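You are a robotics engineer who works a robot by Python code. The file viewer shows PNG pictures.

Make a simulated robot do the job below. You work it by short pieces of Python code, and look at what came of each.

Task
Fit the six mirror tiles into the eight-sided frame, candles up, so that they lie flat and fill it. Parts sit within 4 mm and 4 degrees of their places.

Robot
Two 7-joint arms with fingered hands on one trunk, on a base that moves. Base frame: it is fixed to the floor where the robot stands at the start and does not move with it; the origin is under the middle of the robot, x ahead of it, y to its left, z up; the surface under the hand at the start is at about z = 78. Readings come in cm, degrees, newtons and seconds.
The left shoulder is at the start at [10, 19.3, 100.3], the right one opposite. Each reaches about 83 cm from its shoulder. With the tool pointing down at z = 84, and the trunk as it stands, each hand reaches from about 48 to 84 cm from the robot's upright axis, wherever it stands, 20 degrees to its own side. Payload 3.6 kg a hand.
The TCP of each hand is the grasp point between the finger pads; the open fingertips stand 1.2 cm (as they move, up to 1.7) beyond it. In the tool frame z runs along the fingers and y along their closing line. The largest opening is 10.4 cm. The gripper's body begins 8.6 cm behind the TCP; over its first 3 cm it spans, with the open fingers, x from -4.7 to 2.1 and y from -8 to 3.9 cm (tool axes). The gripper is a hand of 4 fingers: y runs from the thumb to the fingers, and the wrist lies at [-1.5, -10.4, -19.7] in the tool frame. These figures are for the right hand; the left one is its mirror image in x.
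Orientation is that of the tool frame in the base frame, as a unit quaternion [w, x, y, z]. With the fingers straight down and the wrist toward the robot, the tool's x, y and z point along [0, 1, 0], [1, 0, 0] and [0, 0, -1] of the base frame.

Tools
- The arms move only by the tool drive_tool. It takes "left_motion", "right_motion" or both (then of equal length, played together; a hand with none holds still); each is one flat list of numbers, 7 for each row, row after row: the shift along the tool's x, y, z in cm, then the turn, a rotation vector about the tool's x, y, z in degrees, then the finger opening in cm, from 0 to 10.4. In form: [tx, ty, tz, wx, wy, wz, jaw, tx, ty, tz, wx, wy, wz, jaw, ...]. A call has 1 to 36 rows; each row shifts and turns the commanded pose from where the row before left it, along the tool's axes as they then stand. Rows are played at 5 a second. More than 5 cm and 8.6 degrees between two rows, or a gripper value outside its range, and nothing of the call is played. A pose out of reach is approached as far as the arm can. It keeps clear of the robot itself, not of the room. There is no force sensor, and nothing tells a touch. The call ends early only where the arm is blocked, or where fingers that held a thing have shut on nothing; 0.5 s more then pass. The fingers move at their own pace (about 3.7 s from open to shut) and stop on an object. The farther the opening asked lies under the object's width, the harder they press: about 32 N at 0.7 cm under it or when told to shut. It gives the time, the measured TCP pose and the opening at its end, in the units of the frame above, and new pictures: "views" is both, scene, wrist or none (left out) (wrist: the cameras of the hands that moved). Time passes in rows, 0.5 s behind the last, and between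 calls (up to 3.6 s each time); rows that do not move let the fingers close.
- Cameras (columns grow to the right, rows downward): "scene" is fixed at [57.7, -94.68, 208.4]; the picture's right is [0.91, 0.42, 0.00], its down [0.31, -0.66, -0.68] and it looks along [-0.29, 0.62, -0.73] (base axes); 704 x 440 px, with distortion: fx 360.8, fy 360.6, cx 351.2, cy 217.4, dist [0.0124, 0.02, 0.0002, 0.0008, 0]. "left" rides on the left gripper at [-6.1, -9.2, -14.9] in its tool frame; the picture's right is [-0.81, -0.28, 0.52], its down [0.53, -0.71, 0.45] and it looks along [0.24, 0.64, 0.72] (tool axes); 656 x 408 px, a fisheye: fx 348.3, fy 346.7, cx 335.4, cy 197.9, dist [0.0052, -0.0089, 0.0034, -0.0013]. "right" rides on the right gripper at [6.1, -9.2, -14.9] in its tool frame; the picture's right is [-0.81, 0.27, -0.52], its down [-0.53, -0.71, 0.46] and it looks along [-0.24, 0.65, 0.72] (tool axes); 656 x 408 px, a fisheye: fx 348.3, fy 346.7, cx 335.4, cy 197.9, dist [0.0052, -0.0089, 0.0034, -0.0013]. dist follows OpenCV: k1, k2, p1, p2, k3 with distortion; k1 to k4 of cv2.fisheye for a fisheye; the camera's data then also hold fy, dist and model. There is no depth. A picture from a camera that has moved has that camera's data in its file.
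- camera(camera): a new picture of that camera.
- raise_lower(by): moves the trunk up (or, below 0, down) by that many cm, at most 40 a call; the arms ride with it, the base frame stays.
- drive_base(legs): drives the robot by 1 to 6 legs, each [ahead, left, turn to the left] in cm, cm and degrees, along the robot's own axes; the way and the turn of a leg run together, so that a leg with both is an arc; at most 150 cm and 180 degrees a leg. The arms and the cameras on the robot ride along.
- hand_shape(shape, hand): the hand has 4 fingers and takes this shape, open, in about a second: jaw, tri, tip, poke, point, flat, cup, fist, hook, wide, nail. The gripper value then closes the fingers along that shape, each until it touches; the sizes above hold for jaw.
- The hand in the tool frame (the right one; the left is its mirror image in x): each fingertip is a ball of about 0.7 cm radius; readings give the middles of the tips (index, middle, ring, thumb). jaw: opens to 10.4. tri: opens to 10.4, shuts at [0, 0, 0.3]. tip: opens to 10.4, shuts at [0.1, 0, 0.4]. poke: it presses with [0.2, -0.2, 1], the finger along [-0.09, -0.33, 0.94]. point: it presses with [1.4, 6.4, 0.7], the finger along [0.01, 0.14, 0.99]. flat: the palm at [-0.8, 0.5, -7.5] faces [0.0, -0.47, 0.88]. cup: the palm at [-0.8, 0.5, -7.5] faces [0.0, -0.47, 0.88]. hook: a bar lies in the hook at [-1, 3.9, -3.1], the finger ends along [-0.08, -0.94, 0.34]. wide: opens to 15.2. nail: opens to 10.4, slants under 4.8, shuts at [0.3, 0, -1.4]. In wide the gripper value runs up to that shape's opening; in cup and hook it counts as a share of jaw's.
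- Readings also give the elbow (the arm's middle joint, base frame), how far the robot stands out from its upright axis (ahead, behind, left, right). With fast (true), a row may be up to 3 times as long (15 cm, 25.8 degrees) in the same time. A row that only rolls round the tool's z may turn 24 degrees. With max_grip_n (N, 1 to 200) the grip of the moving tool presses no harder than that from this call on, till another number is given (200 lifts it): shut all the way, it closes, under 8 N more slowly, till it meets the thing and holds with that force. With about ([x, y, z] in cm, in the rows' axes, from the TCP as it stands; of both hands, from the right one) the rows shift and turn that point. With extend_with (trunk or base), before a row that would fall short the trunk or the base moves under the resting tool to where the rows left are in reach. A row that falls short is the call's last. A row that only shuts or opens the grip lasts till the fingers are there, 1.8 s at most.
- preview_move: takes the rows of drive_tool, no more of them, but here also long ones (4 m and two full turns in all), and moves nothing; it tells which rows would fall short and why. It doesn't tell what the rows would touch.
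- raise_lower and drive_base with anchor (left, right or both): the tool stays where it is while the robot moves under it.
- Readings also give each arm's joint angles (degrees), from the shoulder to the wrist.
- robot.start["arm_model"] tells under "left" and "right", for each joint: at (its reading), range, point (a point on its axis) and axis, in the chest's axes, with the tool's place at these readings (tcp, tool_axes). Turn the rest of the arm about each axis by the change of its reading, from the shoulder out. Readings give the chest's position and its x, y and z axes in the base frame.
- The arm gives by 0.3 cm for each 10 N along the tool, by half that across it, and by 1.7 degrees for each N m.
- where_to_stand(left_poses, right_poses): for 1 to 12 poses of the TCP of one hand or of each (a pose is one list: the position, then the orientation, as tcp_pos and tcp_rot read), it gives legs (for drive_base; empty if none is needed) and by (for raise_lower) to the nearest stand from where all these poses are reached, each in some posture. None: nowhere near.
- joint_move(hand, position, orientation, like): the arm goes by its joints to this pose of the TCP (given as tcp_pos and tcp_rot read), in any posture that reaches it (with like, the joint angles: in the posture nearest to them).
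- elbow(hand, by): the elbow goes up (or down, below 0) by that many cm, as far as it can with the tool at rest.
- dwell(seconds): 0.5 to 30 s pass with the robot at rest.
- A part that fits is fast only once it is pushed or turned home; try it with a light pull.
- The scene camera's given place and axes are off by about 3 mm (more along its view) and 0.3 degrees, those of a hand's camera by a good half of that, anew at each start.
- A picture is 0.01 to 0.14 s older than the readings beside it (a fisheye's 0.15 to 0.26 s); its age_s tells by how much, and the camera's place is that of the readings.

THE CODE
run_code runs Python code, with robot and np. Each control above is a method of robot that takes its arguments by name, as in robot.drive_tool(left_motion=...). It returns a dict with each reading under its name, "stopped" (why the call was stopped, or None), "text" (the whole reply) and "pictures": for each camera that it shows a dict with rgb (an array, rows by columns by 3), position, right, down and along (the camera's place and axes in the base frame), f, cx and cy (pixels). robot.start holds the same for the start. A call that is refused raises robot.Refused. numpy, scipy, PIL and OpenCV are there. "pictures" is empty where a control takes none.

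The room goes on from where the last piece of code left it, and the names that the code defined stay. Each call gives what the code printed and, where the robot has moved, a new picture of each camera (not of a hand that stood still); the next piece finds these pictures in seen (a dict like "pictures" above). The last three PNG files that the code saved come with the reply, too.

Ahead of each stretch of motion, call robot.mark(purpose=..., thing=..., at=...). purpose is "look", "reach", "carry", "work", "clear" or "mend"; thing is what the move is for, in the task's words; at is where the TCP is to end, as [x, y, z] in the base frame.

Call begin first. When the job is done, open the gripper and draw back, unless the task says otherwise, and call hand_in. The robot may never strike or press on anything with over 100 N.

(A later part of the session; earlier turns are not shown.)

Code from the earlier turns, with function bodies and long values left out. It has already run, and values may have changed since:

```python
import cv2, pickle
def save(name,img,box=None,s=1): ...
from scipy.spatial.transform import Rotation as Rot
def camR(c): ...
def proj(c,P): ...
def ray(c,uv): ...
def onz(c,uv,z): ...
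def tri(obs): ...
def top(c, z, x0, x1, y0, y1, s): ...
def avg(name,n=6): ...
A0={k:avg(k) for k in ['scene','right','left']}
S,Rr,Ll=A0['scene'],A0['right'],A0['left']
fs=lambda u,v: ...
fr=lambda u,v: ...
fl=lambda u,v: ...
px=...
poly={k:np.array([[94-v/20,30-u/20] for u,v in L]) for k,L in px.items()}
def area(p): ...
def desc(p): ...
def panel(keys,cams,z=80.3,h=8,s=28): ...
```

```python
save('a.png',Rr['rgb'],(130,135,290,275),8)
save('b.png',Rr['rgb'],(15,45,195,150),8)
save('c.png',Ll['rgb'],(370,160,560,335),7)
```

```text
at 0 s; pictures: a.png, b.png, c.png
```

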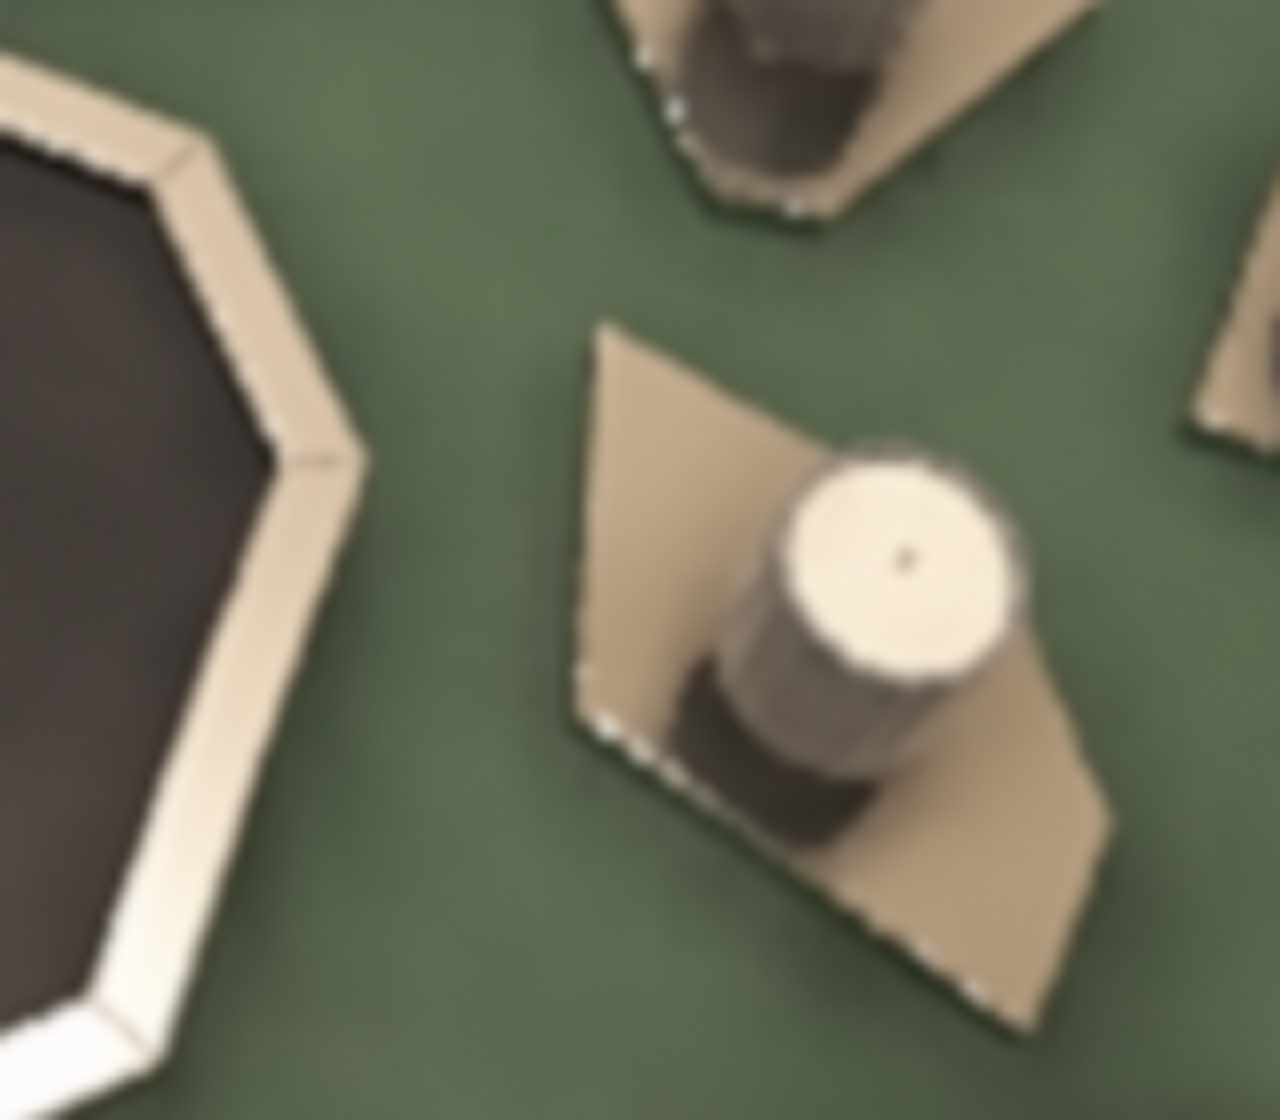

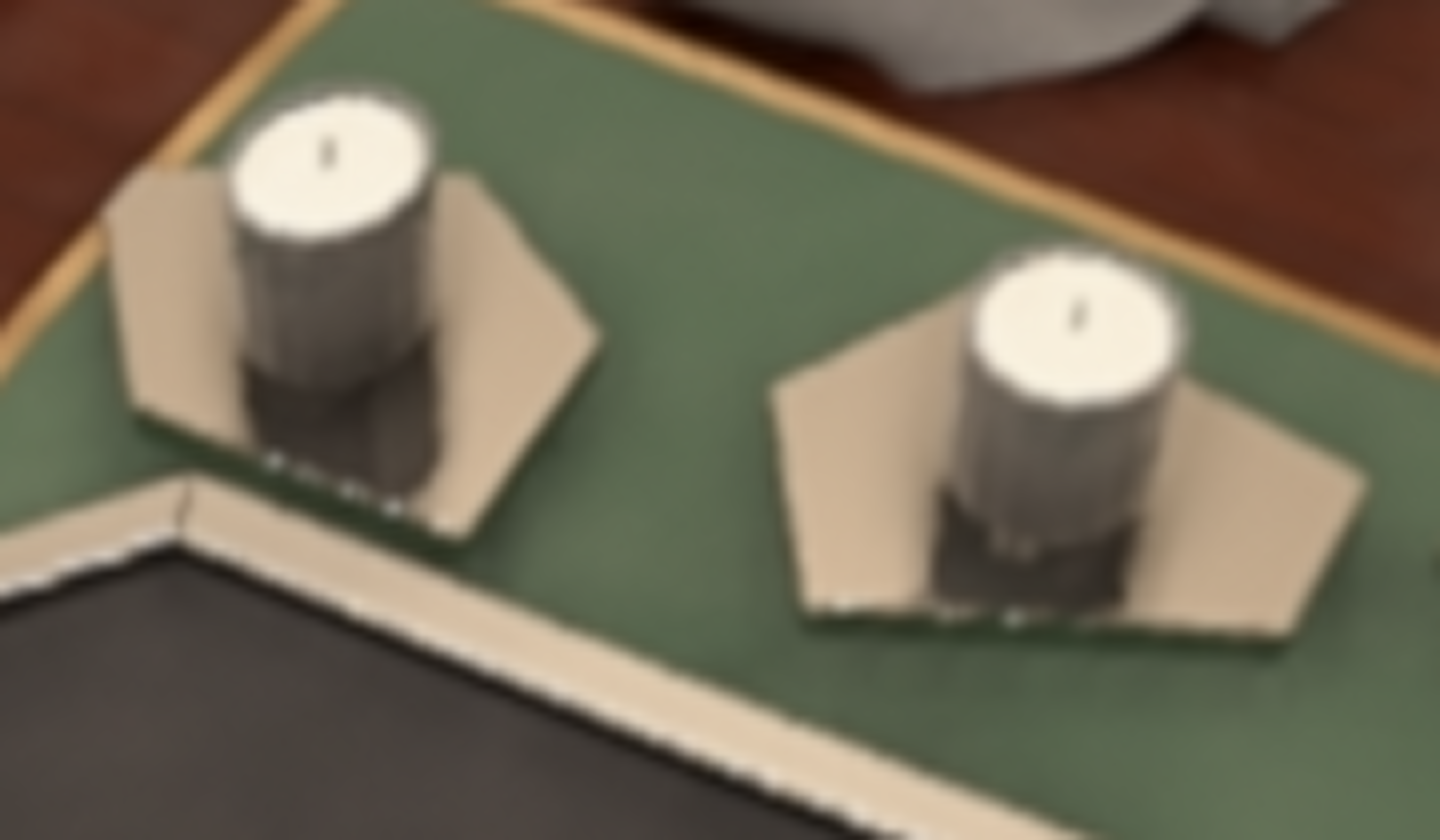

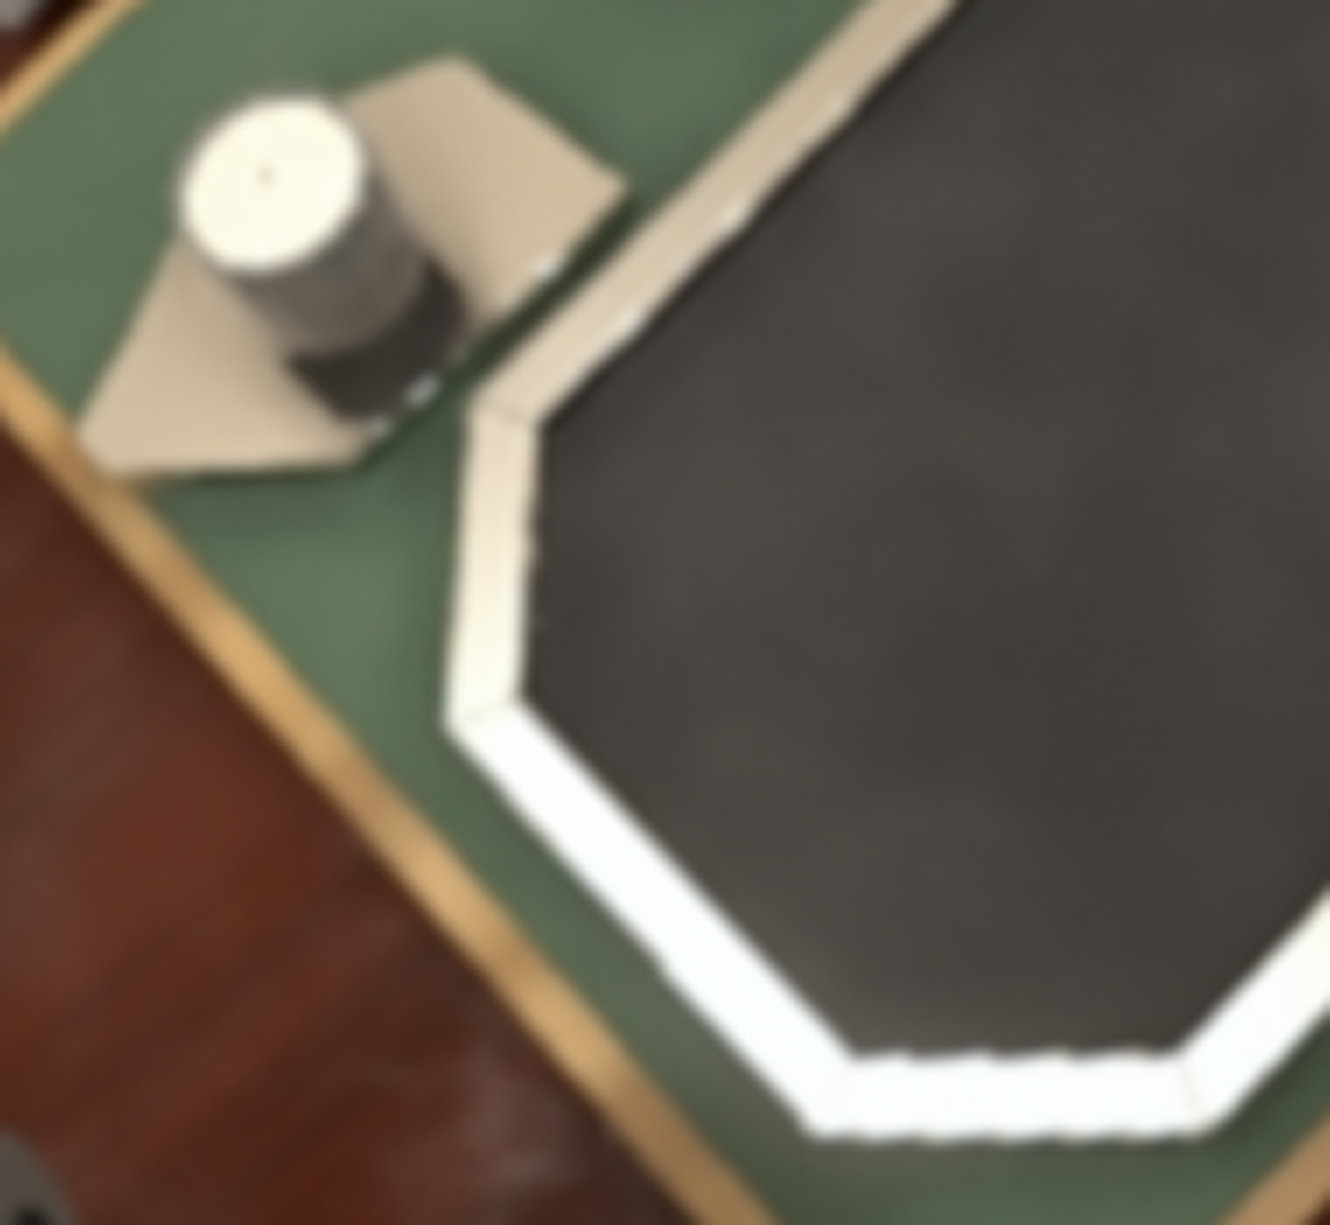

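```python
from scipy.ndimage import map_coordinates, gaussian_filter1d
import copy,time
def R2(a):
    a=np.radians(a); return np.array([[np.cos(a),-np.sin(a)],[np.sin(a),np.cos(a)]])
def centroid(p):
    q=np.roll(p,-1,0); cr=p[:,0]*q[:,1]-p[:,1]*q[:,0]
    return ((p+q)*cr[:,None]).sum(0)/(3*cr.sum())
M={};PR={}
def par(n,v,s): 
    M[n]=np.array(v,float).ravel(); PR[n]=(M[n].copy(),np.ones(len(M[n]))*np.array(s,float))
par('m_scene',np.zeros(6),[.3,.3,.6,.3,.3,.3])
for h in ['left','right']: par('m_'+h,np.zeros(6),[.17,.17,.3,.17,.17,.17])
for h in ['left','right','scene']: par('b_'+h,[0],.3)
par('mat',[66.0,-5.0,13.8,19,28.8,1.0,79.2],[3,3,3,2,2,.5,2])
par('fr',[56.3,4.6,13.8,8.7,13.2,4.0,1.3,80.9],[3,3,3,2,2,1,.5,2])
par('th',[80.2,4.1,1.9],[2,1,.5])   # tile top z on the mat, wax top above tile top, wax radius
TL='ABCDEF'
cc={'A':(68.35,17.8),'B':(74.75,4.15),'C':(79.2,-9.5),'D':(81.5,-23.2),'E':(66.65,-16.7),'F':(58.3,-27.9)}
for k in TL:
    par('s'+k,poly[k]-centroid(poly[k]),.5); par('p0'+k,[*cc[k],0,0,0,0],[2,2,1e-3,1e-3,1e-3,1e-3])
    print(k,centroid(poly[k]))
def octa(a,b,c): return np.array([[a,b-c],[a-c,b],[-a+c,b],[-a,b-c],[-a,-b+c],[-a+c,-b],[a-c,-b],[a,-b+c]])
def tilepose(M,pn):
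    p=M[pn]; R=Rot.from_rotvec(np.radians([p[4],p[5],0])).as_matrix()@Rot.from_euler('z',p[2],degrees=True).as_matrix()
    return R,np.array([p[0],p[1],M['th'][0]+p[3]])
def shape(M,key,v):
    # returns R,t,local polygon (or radius)
    if key[:3]=='mat':
        m=M['mat'];w=m[5] if key=='mat_in' else 0;a,b=m[3]-w,m[4]-w
        return Rot.from_euler('z',m[2],degrees=True).as_matrix(),np.array([m[0],m[1],m[6]]),np.array([[a,b],[-a,b],[-a,-b],[a,-b]])
    if key[:2]=='fr':
        m=M['fr'];w=m[6] if key=='fr_out' else 0
        return Rot.from_euler('z',m[2],degrees=True).as_matrix(),np.array([m[0],m[1],m[7]]),octa(m[3]+w,m[4]+w,m[5]+w*(2-2**.5))
    k=key[1];R,t=tilepose(M,v['st'][k])
    if key[0]=='t': return R,t,M['s'+k].reshape(-1,2)
    return R,t+R[:,2]*M['th'][1],M['th'][2]
def vcam(M,v):
    c=dict(v['c']);R=camR(c);d=M['m_'+v['cam']]
    if 'v_'+v['id'] in M: d=d+M['v_'+v['id']]
    c['position']=c['position']+d[:3]@R
    R=Rot.from_rotvec(np.radians(d[3:])).as_matrix().T@R
    c['right'],c['down'],c['along']=R
    return c
def occl(M,v,c,P,skip=None,own=None):
    o=np.zeros(len(P),bool);C=c['position']
    for k in v['st']:
        if k==skip: continue
        R,t=tilepose(M,v['st'][k])
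        hs=np.linspace(-M['th'][1] if k==own else 0,M['th'][1]+.1,14)
        for h in hs:
            z=t[2]+h; s=(z-C[2])/(P[:,2]-C[2]); Q=C+(P-C)*s[:,None]
            hit=np.hypot(Q[:,0]-t[0],Q[:,1]-t[1])<2.15+2.0*np.linalg.norm(t-C)/350
            if k!=own: hit&=z>P[:,2]-.01
            o|=hit
        if k!=own and skip is None:
            s=(t[2]-C[2])/(P[:,2]-C[2]); Q=((C+(P-C)*s[:,None])-t)@R
            p=M['s'+k].reshape(-1,2);e=np.roll(p,-1,0)-p;n=np.c_[e[:,1],-e[:,0]];n/=np.linalg.norm(n,axis=1,keepdims=True)
            o|=(((Q[:,None,:2]-p)*n).sum(-1).max(1)<v.get('near',4)*np.linalg.norm(t-C)/350)&(t[2]>P[:,2]-1.0)
    return o
def detect(M,v,rng=4,keys=None):
    c=vcam(M,v);img=v['c']['rgb'].astype(np.float32)/255;lin=img[...,0]**2.2;H,W=lin.shape
    out={}
    for key in keys or v.get('keys') or ['mat_in','mat_out','fr_in','fr_out']+['t'+k for k in v['st']]+['w'+k for k in v['st']]:
        R,t,p=shape(M,key,v);dist=np.linalg.norm(t-c['position']);step=dist/350*(5 if key[0]=='m' else 2)
        if key[0]=='w':
            a=np.arange(0,2*np.pi,step/p);N=np.c_[np.cos(a),np.sin(a)];Q=N*p;I=np.zeros(len(a),int)
        else:
            Q=[];N=[];I=[]
            for i in range(len(p)):
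                e=p[(i+1)%len(p)]-p[i];L=np.linalg.norm(e);e=e/L;mg=min(dist/350*2.2,L*.45)
                for s in np.linspace(mg,L-mg,max(1,int((L-2*mg)/step)+1)): Q.append(p[i]+e*s);N.append([e[1],-e[0]]);I.append(i)
            Q,N,I=map(np.array,(Q,N,I))
        P=Q@R[:,:2].T+t;N3=N@R[:,:2].T;T3=np.cross(R[:,2],N3)
        uv=proj(c,P);tt=proj(c,P+.01*T3)-uv;tt/=np.linalg.norm(tt,axis=1,keepdims=True)
        nn=np.c_[tt[:,1],-tt[:,0]];sc=((proj(c,P+.01*N3)-uv)*nn).sum(1)/.01;nn*=np.sign(sc)[:,None];sc=abs(sc)
        sg=-1 if key in('mat_in','fr_in') else 1
        face=((c['position']-P)*N3).sum(1)*sg/np.linalg.norm(c['position']-P,axis=1)
        ok=(uv[:,0]>6)&(uv[:,0]<W-7)&(uv[:,1]>6)&(uv[:,1]<H-7)&(((P-c['position'])@c['along'])>1)
        ok&=~occl(M,v,c,P,skip=key[1] if key[0]=='w' else None,own=key[1] if key[0]=='t' else None)
        if key=='mat_out': ok&=face<0
        if v.get('mask') is not None: ok&=v['mask'][np.clip(uv[:,1],0,H-1).astype(int),np.clip(uv[:,0],0,W-1).astype(int)]==0
        ss=np.arange(-rng-3,rng+3.01,.25);res=[]
        for j in np.where(ok)[0]:
            pts=uv[j]+ss[:,None]*nn[j]*sg
            pr=np.mean([map_coordinates(lin,[pts[:,1]+o*tt[j,1],pts[:,0]+o*tt[j,0]],order=1,mode='nearest') for o in(-.7,0,.7)],0)
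            g=-gaussian_filter1d(pr,2,order=1);gg=g.copy();gg[abs(ss)>rng]=-9;m=np.argmax(gg)
            if abs(ss[m])>=rng or g[m]<=0: continue
            hi,lo=pr[m-9],pr[m+9]
            if hi<lo*1.35+.015: continue
            if key[0]!='w' and hi>.93: continue
            w=np.clip(g[m-8:m+9]-.4*g[m],0,None);s0=(w*ss[m-8:m+9]).sum()/w.sum()
            res.append([*(uv[j]+s0*nn[j]*sg),I[j],sc[j],face[j],sg])
        if len(res):
            res=np.array(res);c0=dict(c,right=[1,0,0],down=[0,1,0],along=[0,0,1])
            out[key]=dict(uv=res[:,:2],i=res[:,2].astype(int),sc=res[:,3],face=res[:,4],sg=sg,d=ray(c0,res[:,:2]))
    v['obs']=out
par('bev',[0,0],.1)
def vres(M,v,split=False):
    c=vcam(M,v);Rc=np.array([c['right'],c['down'],c['along']]);out={}
    for key,o in v['obs'].items():
        R,t,p=shape(M,key,v);d=o['d']@Rc@R;C=(c['position']-t)@R
        q=(C+d*(-C[2]/d[:,2])[:,None])[:,:2]
        if key[0]=='w': r=np.linalg.norm(q,axis=1)-p
        else:
            e=np.roll(p,-1,0)-p;n=np.c_[e[:,1],-e[:,0]];n/=np.linalg.norm(n,axis=1,keepdims=True)
            r=((q-p[o['i']])*n[o['i']]).sum(1)
            if key[0] in 'tf': r=r-o['sg']*M['bev'][int(key[0]=='f')]*np.clip(o['face'],0,None)
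        out[key]=r*o['sc']-o['sg']*M['b_'+v['cam']][0]
    if split: return out
    return np.concatenate(list(out.values())) if out else np.zeros(0)
def deps(v): return set(['m_'+v['cam'],'b_'+v['cam'],'v_'+v['id'],'mat','fr','th','bev']+['s'+k[1] for k in v['obs'] if k[0]=='t']+[v['st'][k[1]] for k in v['obs'] if k[0] in 'tw'])
EXTRA=[]
def solve(views,free=None,it=4,sig=.6,verbose=True):
    global COV
    free=free or [n for n in M if any(n in deps(v) for v in views) or any(n in e[0] for e in EXTRA)]
    idx={};n=0
    for f in free: idx[f]=np.arange(n,n+len(M[f]));n+=len(M[f])
    for _ in range(it):
        Hh=np.zeros((n,n));g=np.zeros(n)
        for f in free: Hh[idx[f],idx[f]]+=1/PR[f][1]**2;g[idx[f]]+=(M[f]-PR[f][0])/PR[f][1]**2
        terms=[(deps(v),(lambda M,v=v:vres(M,v)),True) for v in views]+[(e[0],e[1],False) for e in EXTRA]
        for dp,fn,rob in terms:
            r=fn(M)
            if not len(r): continue
            cols=[];ii=[]
            for f in free:
                if f not in dp: continue
                for j in range(len(M[f])):
                    if PR[f][1][j]<=1e-3: continue
                    M[f][j]+=1e-4;cols.append((fn(M)-r)/1e-4);M[f][j]-=1e-4;ii.append(idx[f][j])
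            if not cols: continue
            J=np.array(cols).T;w=1/(1+(r/.5)**2)/sig**2 if rob else np.ones(len(r))
            Hh[np.ix_(ii,ii)]+=J.T@(J*w[:,None]);g[ii]+=J.T@(w*r)
        dx=-np.linalg.solve(Hh,g)
        for f in free: M[f]+=dx[idx[f]]
    sd=np.sqrt(np.diag(np.linalg.inv(Hh)));COV={f:sd[idx[f]] for f in free}
    if verbose:
        for v in views: r=vres(M,v);print(v['id'],len(r),'med abs %.2f'%np.median(abs(r)),end='; ')
        print()
def overlay(v,box=None,s=3,keys=None):
    c=vcam(M,v);img=np.clip(v['c']['rgb'],0,255).astype(np.uint8);box=box or (0,0,img.shape[1],img.shape[0])
    im=cv2.resize(np.ascontiguousarray(img[box[1]:box[3],box[0]:box[2]]),None,fx=s,fy=s,interpolation=cv2.INTER_CUBIC)
    f=lambda uv:np.round(((uv-box[:2]+.5)*s-.5)*16).astype(np.int32)
    for key in keys or ['mat_in','fr_in','fr_out']+['t'+k for k in v['st']]+['w'+k for k in v['st']]:
        R,t,p=shape(M,key,v)
        if key[0]=='w': a=np.linspace(0,6.283,40);Q=np.c_[np.cos(a),np.sin(a)]*p
        else: Q=np.vstack([np.linspace(p[i],p[(i+1)%len(p)],20) for i in range(len(p))])
        cv2.polylines(im,[f(proj(c,Q@R[:,:2].T+t))],True,(0,255,255),1,cv2.LINE_AA,4)
    if v.get('obs'):
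      rs=vres(M,v,True)
      for key,o in v['obs'].items():
        for q,r in zip(f(o['uv']),rs[key]): cv2.circle(im,tuple(int(x) for x in q),24,(255,0,0) if abs(r)>.8 else (0,0,255),-1,cv2.LINE_AA,4)
    return im
def mkmask(shape_,*polys):
    m=np.zeros(shape_[:2],np.uint8)
    for p in polys: cv2.fillPoly(m,[np.array(p,np.int32)],1)
    return m
ST={k:'p0'+k for k in TL}
V=[]
def addview(id,cam,c,mask=None):
    v=dict(id=id,cam=cam,c=c,st=dict(ST),mask=mask)
    if cam!='scene': par('v_'+id,np.zeros(6),[.05]*3+[.08]*3)
    V.append(v);return v
addview('s0','scene',S,mkmask(S['rgb'].shape,[(385,215),(420,215),(428,243),(448,258),(456,278),(448,292),(438,288),(434,272),(421,267),(410,275),(385,280)]))
addview('r0','right',Rr,mkmask(Rr['rgb'].shape,[(330,185),(350,155),(410,105),(656,100),(656,408),(270,408),(270,355),(322,300),(342,250),(355,210)]))
addview('l0','left',Ll,mkmask(Ll['rgb'].shape,[(0,100),(260,100),(342,175),(315,215),(345,300),(405,360),(400,408),(0,408)]))
t0=time.time()
for rng in (5,3,2):
    for v in V: detect(M,v,rng)
    solve(V)
print(time.time()-t0)
np.set_printoptions(precision=3,suppress=True,linewidth=170)
for n in M:
    if n[0]!='s': print(n,M[n],COV[n])
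for k in TL: print(k,desc(M['s'+k].reshape(-1,2)),centroid(M['s'+k].reshape(-1,2)))
save('a.png',overlay(V[0],(390,215,550,395),6));save('b.png',overlay(V[1],(0,20,400,400),3));save('c.png',overlay(V[2],(330,0,656,390),3))
```

```text
A [68.7584484  18.04479706]
B [75.19662306  4.24684299]
C [79.55741931 -9.58759879]
D [ 81.93911976 -23.27967706]
E [ 67.01630134 -16.82047414]
F [ 58.48395776 -28.02666795]
s0 368 med abs 0.24; r0 1195 med abs 98.82; l0 1195 med abs 400.64; 
s0 380 med abs 0.18; r0 902 med abs 102.72; l0 910 med abs 531.34; 
s0 374 med abs 0.12; r0 903 med abs 108.27; l0 898 med abs 502.76; 
6.911388635635376
m_scene [ 0.264 -0.179  2.263 -0.077  0.194 -0.226] [0.265 0.261 0.511 0.108 0.109 0.152]
m_left [ 0.304  0.02   0.108  0.393 -0.157 -0.038] [0.148 0.145 0.206 0.133 0.137 0.118]
m_right [ 0.121 -0.196 -0.465  0.003  0.127 -0.081] [0.139 0.142 0.204 0.139 0.128 0.119]
b_left [-0.164] [0.187]
b_right [-0.067] [0.16]
b_scene [0.002] [0.072]
mat [65.719 -5.348 13.66  19.116 28.961  0.933 80.399] [0.216 0.157 0.153 0.091 0.126 0.055 0.306]
fr [56.234  4.422 12.96   8.686 13.314  3.989  1.275 81.854] [0.194 0.172 0.34  0.058 0.09  0.098 0.059 0.289]
th [81.381  3.678  1.861] [0.283 0.081 0.036]
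p0A [68.174 17.571  0.     0.     0.     0.   ] [0.224 0.183 0.001 0.001 0.001 0.001]
p0B [74.56   4.084  0.     0.     0.     0.   ] [0.238 0.158 0.001 0.001 0.001 0.001]
p0C [78.938 -9.485  0.     0.     0.     0.   ] [0.251 0.157 0.001 0.001 0.001 0.001]
p0D [ 81.311 -23.062   0.      0.      0.      0.   ] [0.261 0.177 0.001 0.001 0.001 0.001]
p0E [ 66.561 -16.58    0.      0.      0.      0.   ] [0.211 0.153 0.001 0.001 0.001 0.001]
p0F [ 58.167 -27.764   0.      0.      0.      0.   ] [0.194 0.175 0.001 0.001 0.001 0.001]
bev [0.068 0.057] [0.092 0.083]
v_r0 [ 0.01  -0.017 -0.013  0.001  0.028 -0.018] [0.049 0.049 0.05  0.077 0.076 0.075]
v_l0 [ 0.026  0.002  0.003  0.087 -0.035 -0.008] [0.049 0.049 0.05  0.076 0.077 0.075]
A area 66.5 len [0.92 5.24 8.37 6.44 4.84 6.93] ang [ 98.2 151.7 136.1  76.  119.7 138.1] dir [-151.5 -123.3  -79.4   24.6   84.8  126.7] [-0.037 -0.139]
B area 69.1 len [ 4.55  5.02 10.26  4.56  9.03] ang [ 95.9 156.8  78.9 105.4 102.9] dir [-179.9 -156.7  -55.6   18.9   96. ] [-0.002 -0.248]
C area 64.8 len [ 8.86  2.24 10.16  3.62  9.4 ] ang [ 62.1 149.8  99.3  71.2 157.6] dir [-120.9  -90.7  -10.    98.8  121.3] [-0.051 -0.124]
D area 64.1 len [ 9.08  3.38 10.06  1.39  9.09] ang [ 87.4 100.4 117.4 125.3 109.4] dir [-167.8  -88.1  -25.6   29.1   99.7] [ 0.135 -0.015]
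E area 67.4 len [7.32 9.96 5.19 5.03 7.79] ang [ 59.6 126.7  68.  134.4 151.3] dir [-152.8  -99.5   12.5   58.1   86.8] [-0.048 -0.031]
F area 69.5 len [ 5.27 10.04  1.27  8.78  2.11  5.68] ang [120.7  96.7 130.5 105.7 135.  131.4] dir [-170.9  -87.6  -38.1   36.2   81.2  129.8] [-0.011 -0.101]
at 0 s; pictures: a.png, b.png, c.png
```

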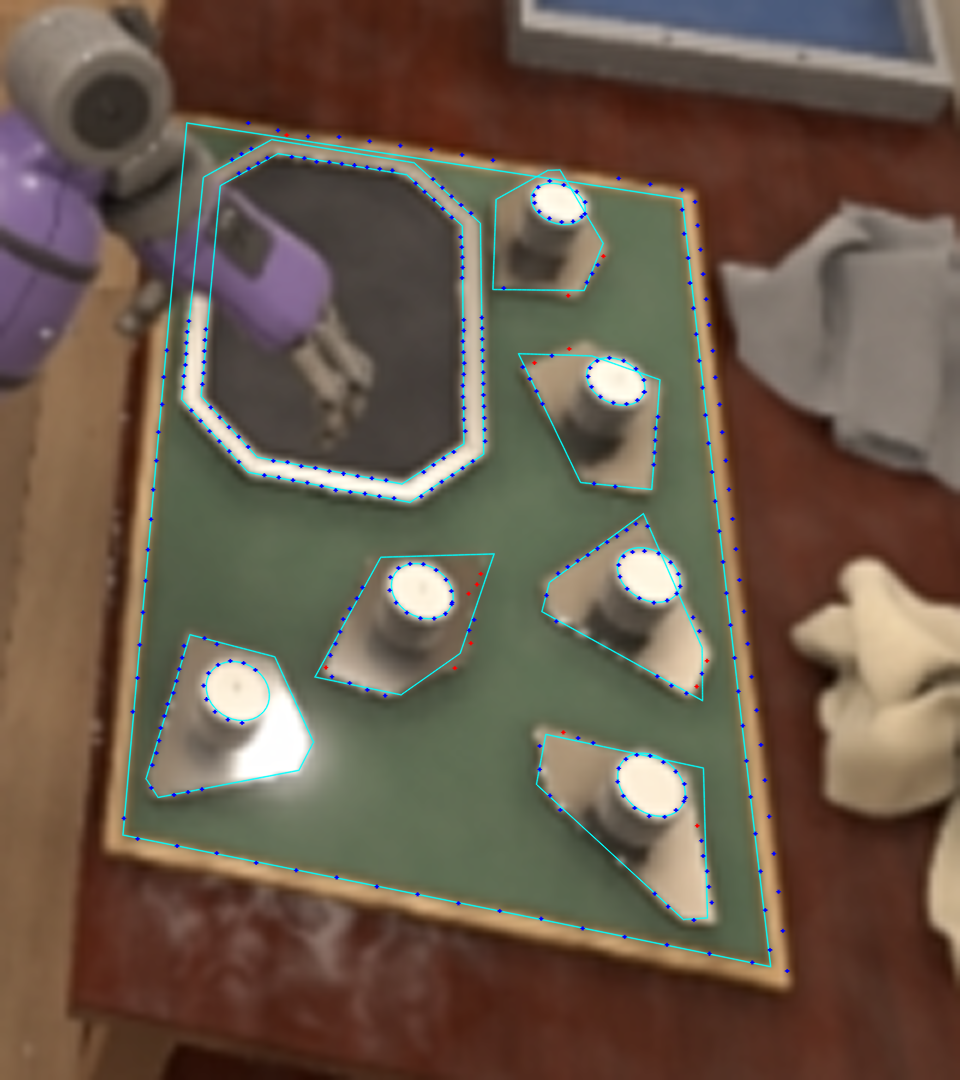

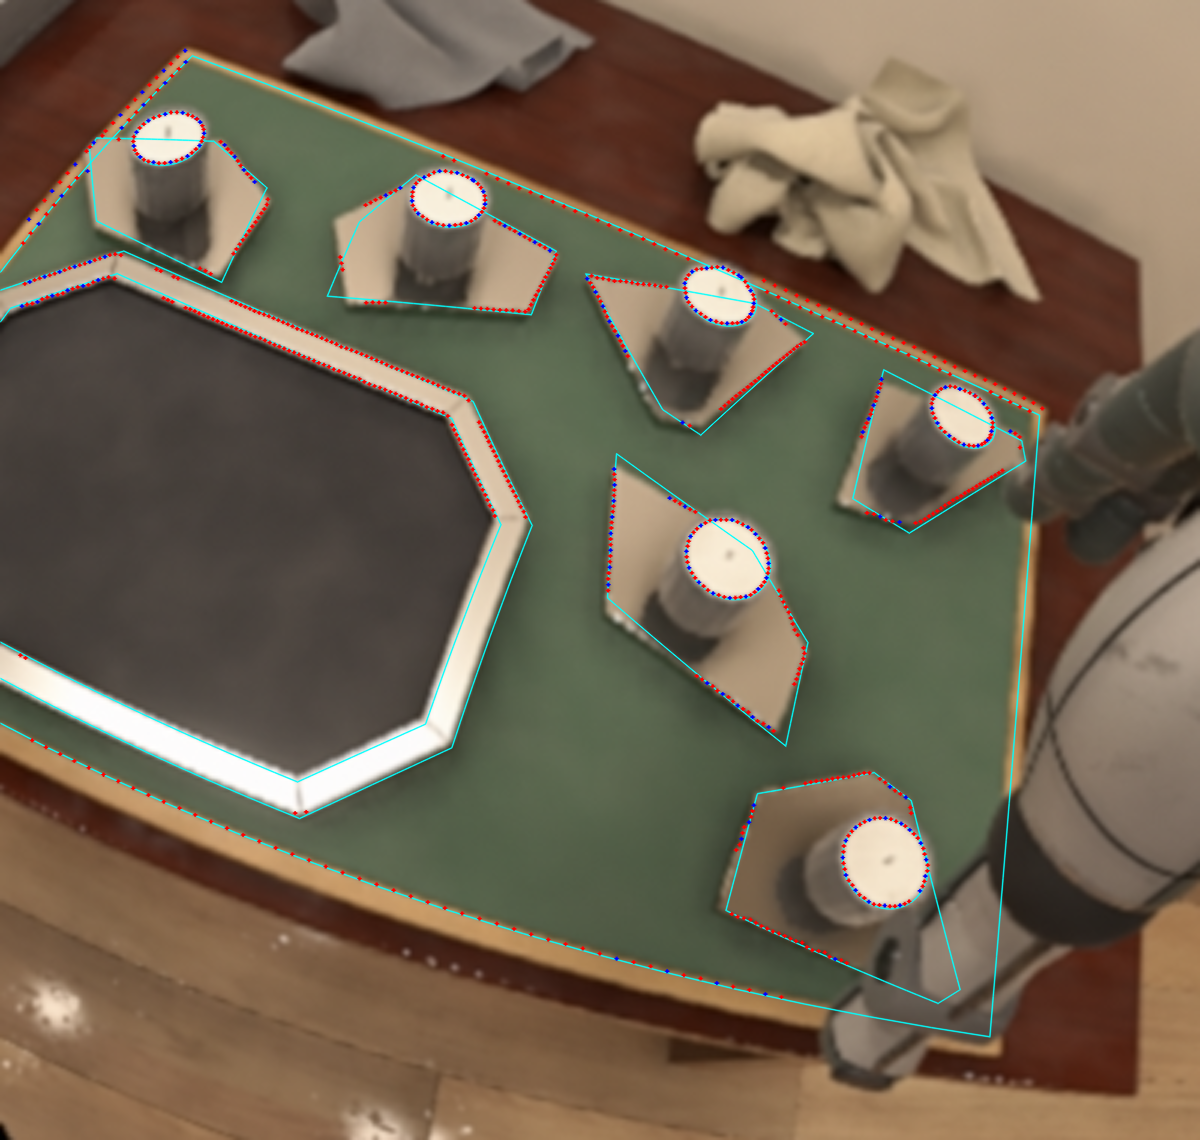

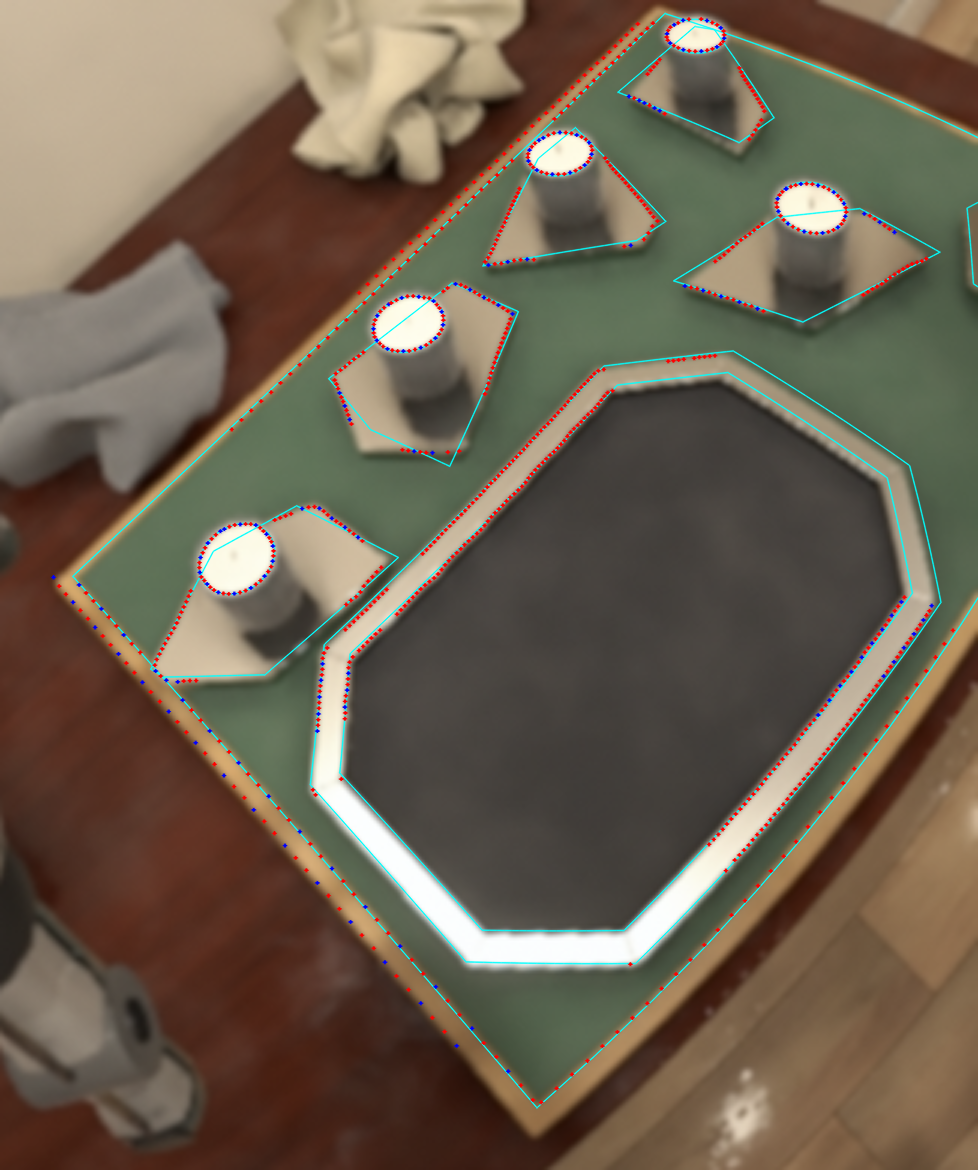

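```python
_ray=ray
def ray(c,uv): return _ray(c,np.ascontiguousarray(np.array(uv,float)))
for n in M: M[n]=PR[n][0].copy()
for rng in (5,3,2):
    for v in V: detect(M,v,rng)
    solve(V,it=6)
def report():
    for n in M:
        if n[0]!='s' and n in COV: print(n,M[n],COV[n])
    for k in TL: print(k,desc(M['s'+k].reshape(-1,2)),centroid(M['s'+k].reshape(-1,2)))
report()
save('a.png',overlay(V[0],(390,215,550,395),6));save('b.png',overlay(V[1],(0,20,400,400),3));save('c.png',overlay(V[2],(330,0,656,390),3))
```

```text
s0 368 med abs 0.09; r0 1195 med abs 0.10; l0 1195 med abs 0.09; 
s0 385 med abs 0.09; r0 1206 med abs 0.09; l0 1199 med abs 0.08; 
s0 381 med abs 0.09; r0 1206 med abs 0.09; l0 1197 med abs 0.08; 
m_scene [ 0.18   0.021  0.735 -0.144  0.111 -0.262] [0.252 0.247 0.496 0.091 0.1   0.131]
m_left [-0.105  0.01   0.152 -0.027 -0.029  0.118] [0.138 0.135 0.192 0.098 0.098 0.1  ]
m_right [ 0.12   0.144 -0.175  0.077  0.075  0.006] [0.13  0.127 0.191 0.107 0.093 0.102]
b_left [-0.124] [0.073]
b_right [-0.222] [0.075]
b_scene [-0.02] [0.044]
mat [66.145 -5.108 13.895 19.433 29.408  0.928 79.036] [0.202 0.134 0.114 0.079 0.117 0.031 0.263]
fr [56.455  4.831 13.842  8.889 13.545  4.034  1.293 80.604] [0.181 0.133 0.122 0.038 0.057 0.023 0.023 0.255]
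th [80.164  3.89   1.879] [0.258 0.036 0.015]
p0A [68.666 18.129  0.     0.     0.     0.   ] [0.209 0.163 0.001 0.001 0.001 0.001]
p0B [75.15   4.319  0.     0.     0.     0.   ] [0.223 0.144 0.001 0.001 0.001 0.001]
p0C [79.587 -9.491  0.     0.     0.     0.   ] [0.235 0.143 0.001 0.001 0.001 0.001]
p0D [ 81.985 -23.301   0.      0.      0.      0.   ] [0.245 0.161 0.001 0.001 0.001 0.001]
p0E [ 66.961 -16.746   0.      0.      0.      0.   ] [0.199 0.139 0.001 0.001 0.001 0.001]
p0F [ 58.422 -28.125   0.      0.      0.      0.   ] [0.184 0.157 0.001 0.001 0.001 0.001]
bev [0.062 0.152] [0.054 0.035]
v_r0 [ 0.01   0.012 -0.005  0.017  0.017  0.001] [0.049 0.049 0.05  0.074 0.074 0.074]
v_l0 [-0.009  0.001  0.004 -0.006 -0.006  0.026] [0.049 0.049 0.05  0.074 0.074 0.074]
A area 72.4 len [1.16 5.6  8.05 5.52 5.64 7.48] ang [114.1 135.5 134.3  88.5 119.8 127.9] dir [-166.  -121.5  -75.8   15.7   75.9  128. ] [ 0.017 -0.025]
B area 74.2 len [5.56 5.46 9.3  4.34 9.16] ang [109.6 117.  101.4 113.7  98.2] dir [ 165.8 -131.2  -52.7   13.6   95.4] [-0.001  0.019]
C area 68.1 len [9.15 2.17 9.2  3.51 9.85] ang [ 67.2 125.  124.   89.5 134.4] dir [-123.1  -68.1  -12.1   78.4  124. ] [ 0.032 -0.002]
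D area 65.2 len [9.02 4.4  9.38 1.9  9.12] ang [100.9  76.8 135.9 135.2  91.2] dir [-173.   -69.8  -25.7   19.2  107.9] [-0.021  0.036]
E area 69.8 len [7.47 9.09 4.26 5.52 7.99] ang [ 66.6 121.3  81.7 134.6 135.7] dir [-153.   -94.3    3.9   49.3   93.6] [-0.005  0.002]
F area 71.8 len [ 5.55 10.5   1.17  8.88  2.19  5.53] ang [124.7  90.7 135.  102.7 133.3 133.6] dir [-175.8  -86.5  -41.5   35.8   82.5  128.9] [0.032 0.067]
at 0 s; pictures: a.png, b.png, c.png
```

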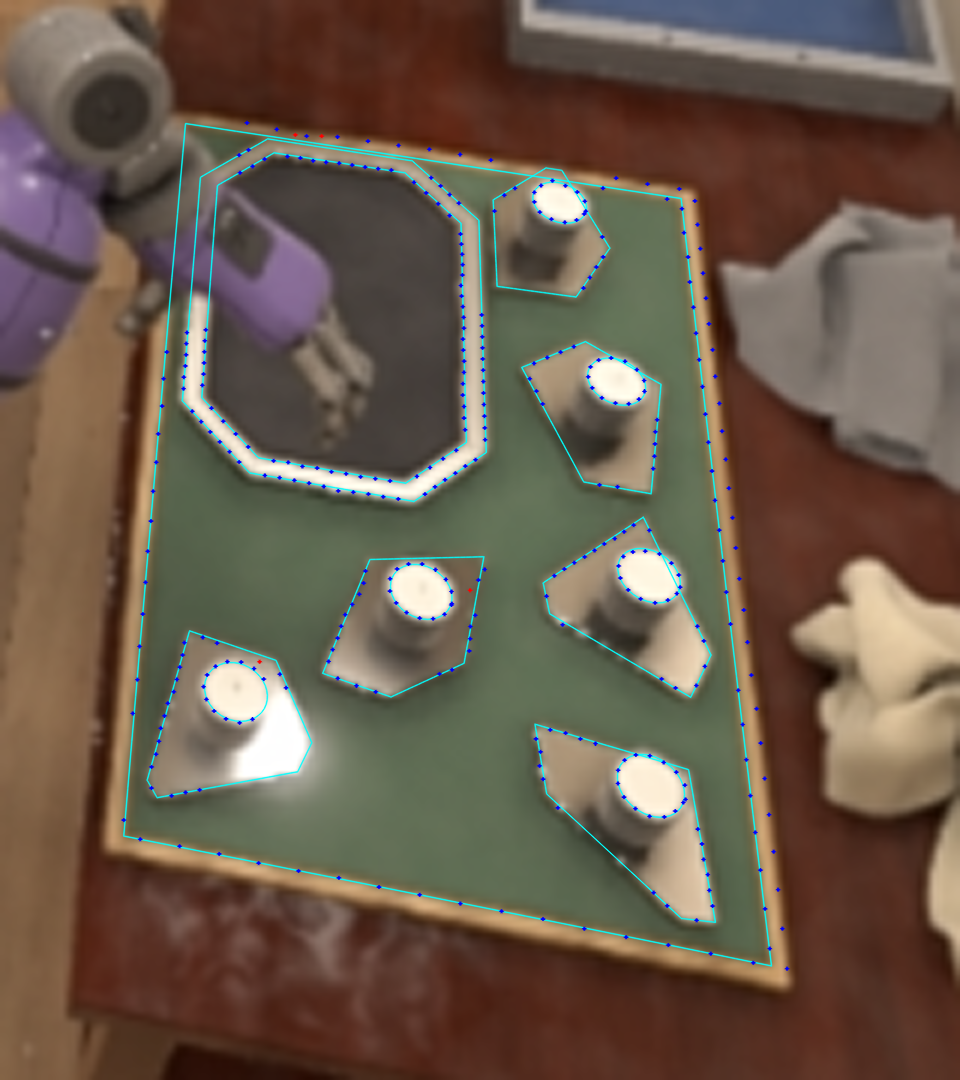

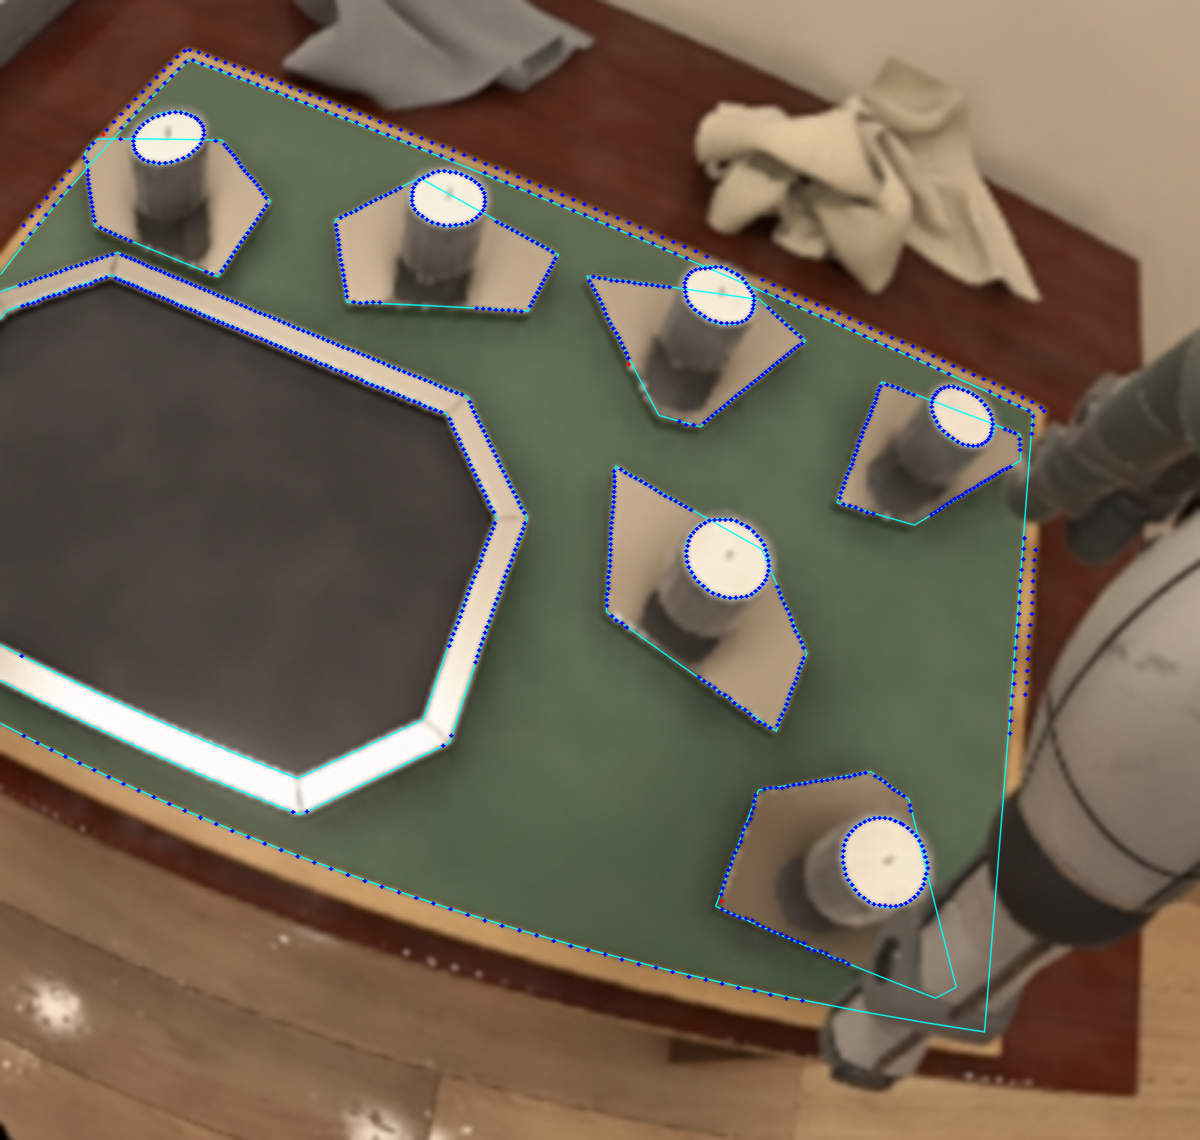

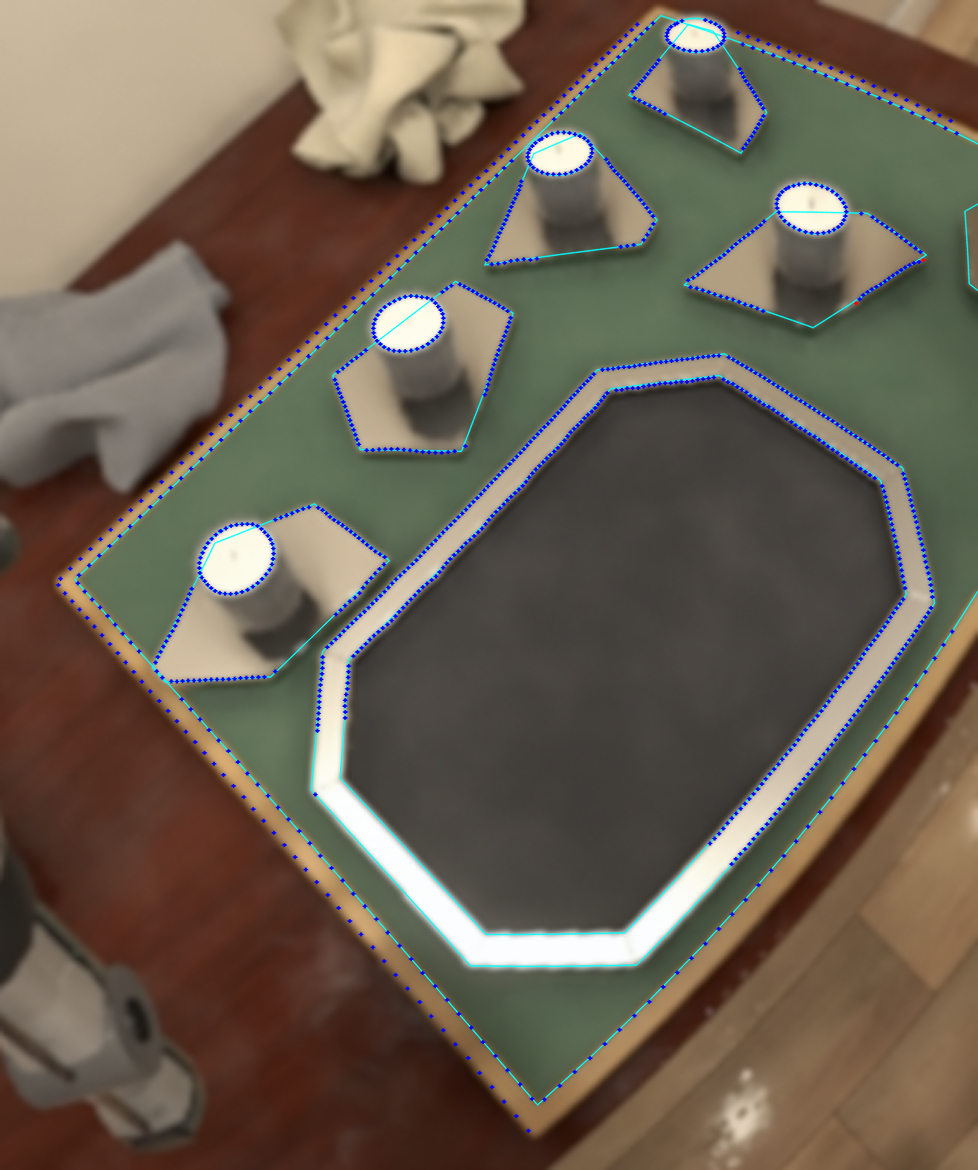

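```python
WALL=[('A',0,1),('A',1,2),('A',2,3),('F',1,3),('F',2,4),('D',1,4),('D',2,5),('D',3,6),('C',3,6),('C',4,7),('B',3,7),('E',2,7),('E',3,0),('E',4,1)]
PAIR=[('A',3,'F',0),('A',4,'B',0),('A',5,'E',0),('F',3,'D',0),('F',4,'C',1),('F',5,'B',1),('D',4,'C',2),('C',0,'B',2),('B',4,'E',1)]
ini={'A':(-5,7,-14),'F':(-5,-3,-4),'D':(0,-10,25),'C':(5,-5,-35),'B':(4,2,77),'E':(4,10,87)}
for k in TL: par('g'+k,ini[k],[20,20,50])
par('gap',[.15,.15],1)
def gpoly(M,k): g=M['g'+k];return M['s'+k].reshape(-1,2)@R2(g[2]).T+g[:2]
def sd_edge(p,i,Q):
    e=p[(i+1)%len(p)]-p[i];n=np.array([e[1],-e[0]])/np.linalg.norm(e);return (Q-p[i])@n
def ends(p,i): return p[[i,(i+1)%len(p)]]
def layres(M):
    F=octa(*M['fr'][3:6]);G={k:gpoly(M,k) for k in TL};r=[]
    for k,i,j in WALL: r+=list(-sd_edge(F,j,ends(G[k],i))-M['gap'][0])
    for k,i,l,j in PAIR: r+=list(sd_edge(G[l],j,ends(G[k],i))-M['gap'][1])
    return np.array(r)/.01
EXTRA[:]=[(set(['fr','gap']+['g'+k for k in TL]+['s'+k for k in TL]),layres)]
solve([],free=['gap']+['g'+k for k in TL],it=8)
print(M['gap'],layres(M)*.01)
for k in TL: print(k,M['g'+k])
EXTRA.append((set('s'+k for k in TL),lambda M:np.concatenate([centroid(M['s'+k].reshape(-1,2)) for k in TL])/.03))
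solve(V)
def goal(k): g=M['g'+k];f=M['fr'];return np.array([*(R2(f[2])@g[:2]+f[:2]),g[2]+f[2]])
print(M['gap'])
for k in TL: print(k,M['p0'+k][:2],goal(k))
im=np.clip(top(vcam(M,V[2]),M['fr'][7],42,72,-14,24,30),0,255).astype(np.uint8)
for k in TL:
    g=goal(k);p=M['s'+k].reshape(-1,2)@R2(g[2]).T+g[:2];f=lambda p:np.c_[(24-p[:,1])*30,(72-p[:,0])*30]
    cv2.polylines(im,[np.round(f(p)*16).astype(np.int32)],True,(0,255,255),1,cv2.LINE_AA,4);q=tuple(int(x) for x in f(g[None,:2])[0])
    cv2.circle(im,q,62,(255,255,255),1);cv2.putText(im,k,q,0,1,(255,255,0),2)
save('a.png',im)
```

```text
[0.227 0.165] [-0.001 -0.007  0.065 -0.012 -0.014 -0.02  -0.052 -0.049  0.06   0.06  -0.023  0.046 -0.033 -0.033  0.01   0.005  0.012 -0.014 -0.031 -0.001  0.016 -0.003 -0.009  0.006
 -0.015  0.039  0.011 -0.013 -0.015  0.055  0.008 -0.019 -0.03   0.044  0.015 -0.048 -0.028  0.01  -0.013  0.036  0.027 -0.043  0.033 -0.043  0.031 -0.021]
A [ -5.04    6.786 -14.24 ]
B [ 2.853  2.064 76.177]
C [  5.156  -5.445 -33.849]
D [ -0.79  -10.366  25.683]
E [ 3.148  9.51  86.25 ]
F [-5.181 -3.773 -3.47 ]
s0 381 med abs 0.09; r0 1206 med abs 0.09; l0 1197 med abs 0.08; 
[0.214 0.144]
A [68.653 18.116] [49.933 10.238 -0.256]
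B [75.13  4.32] [58.717  7.558 90.077]
C [79.573 -9.487] [ 62.765   0.809 -19.718]
D [ 81.959 -23.286] [58.156 -5.399 39.843]
E [ 66.946 -16.741] [ 57.219  14.828 100.207]
F [ 58.414 -28.112] [52.346  0.011 10.511]
at 0 s; pictures: a.png
```

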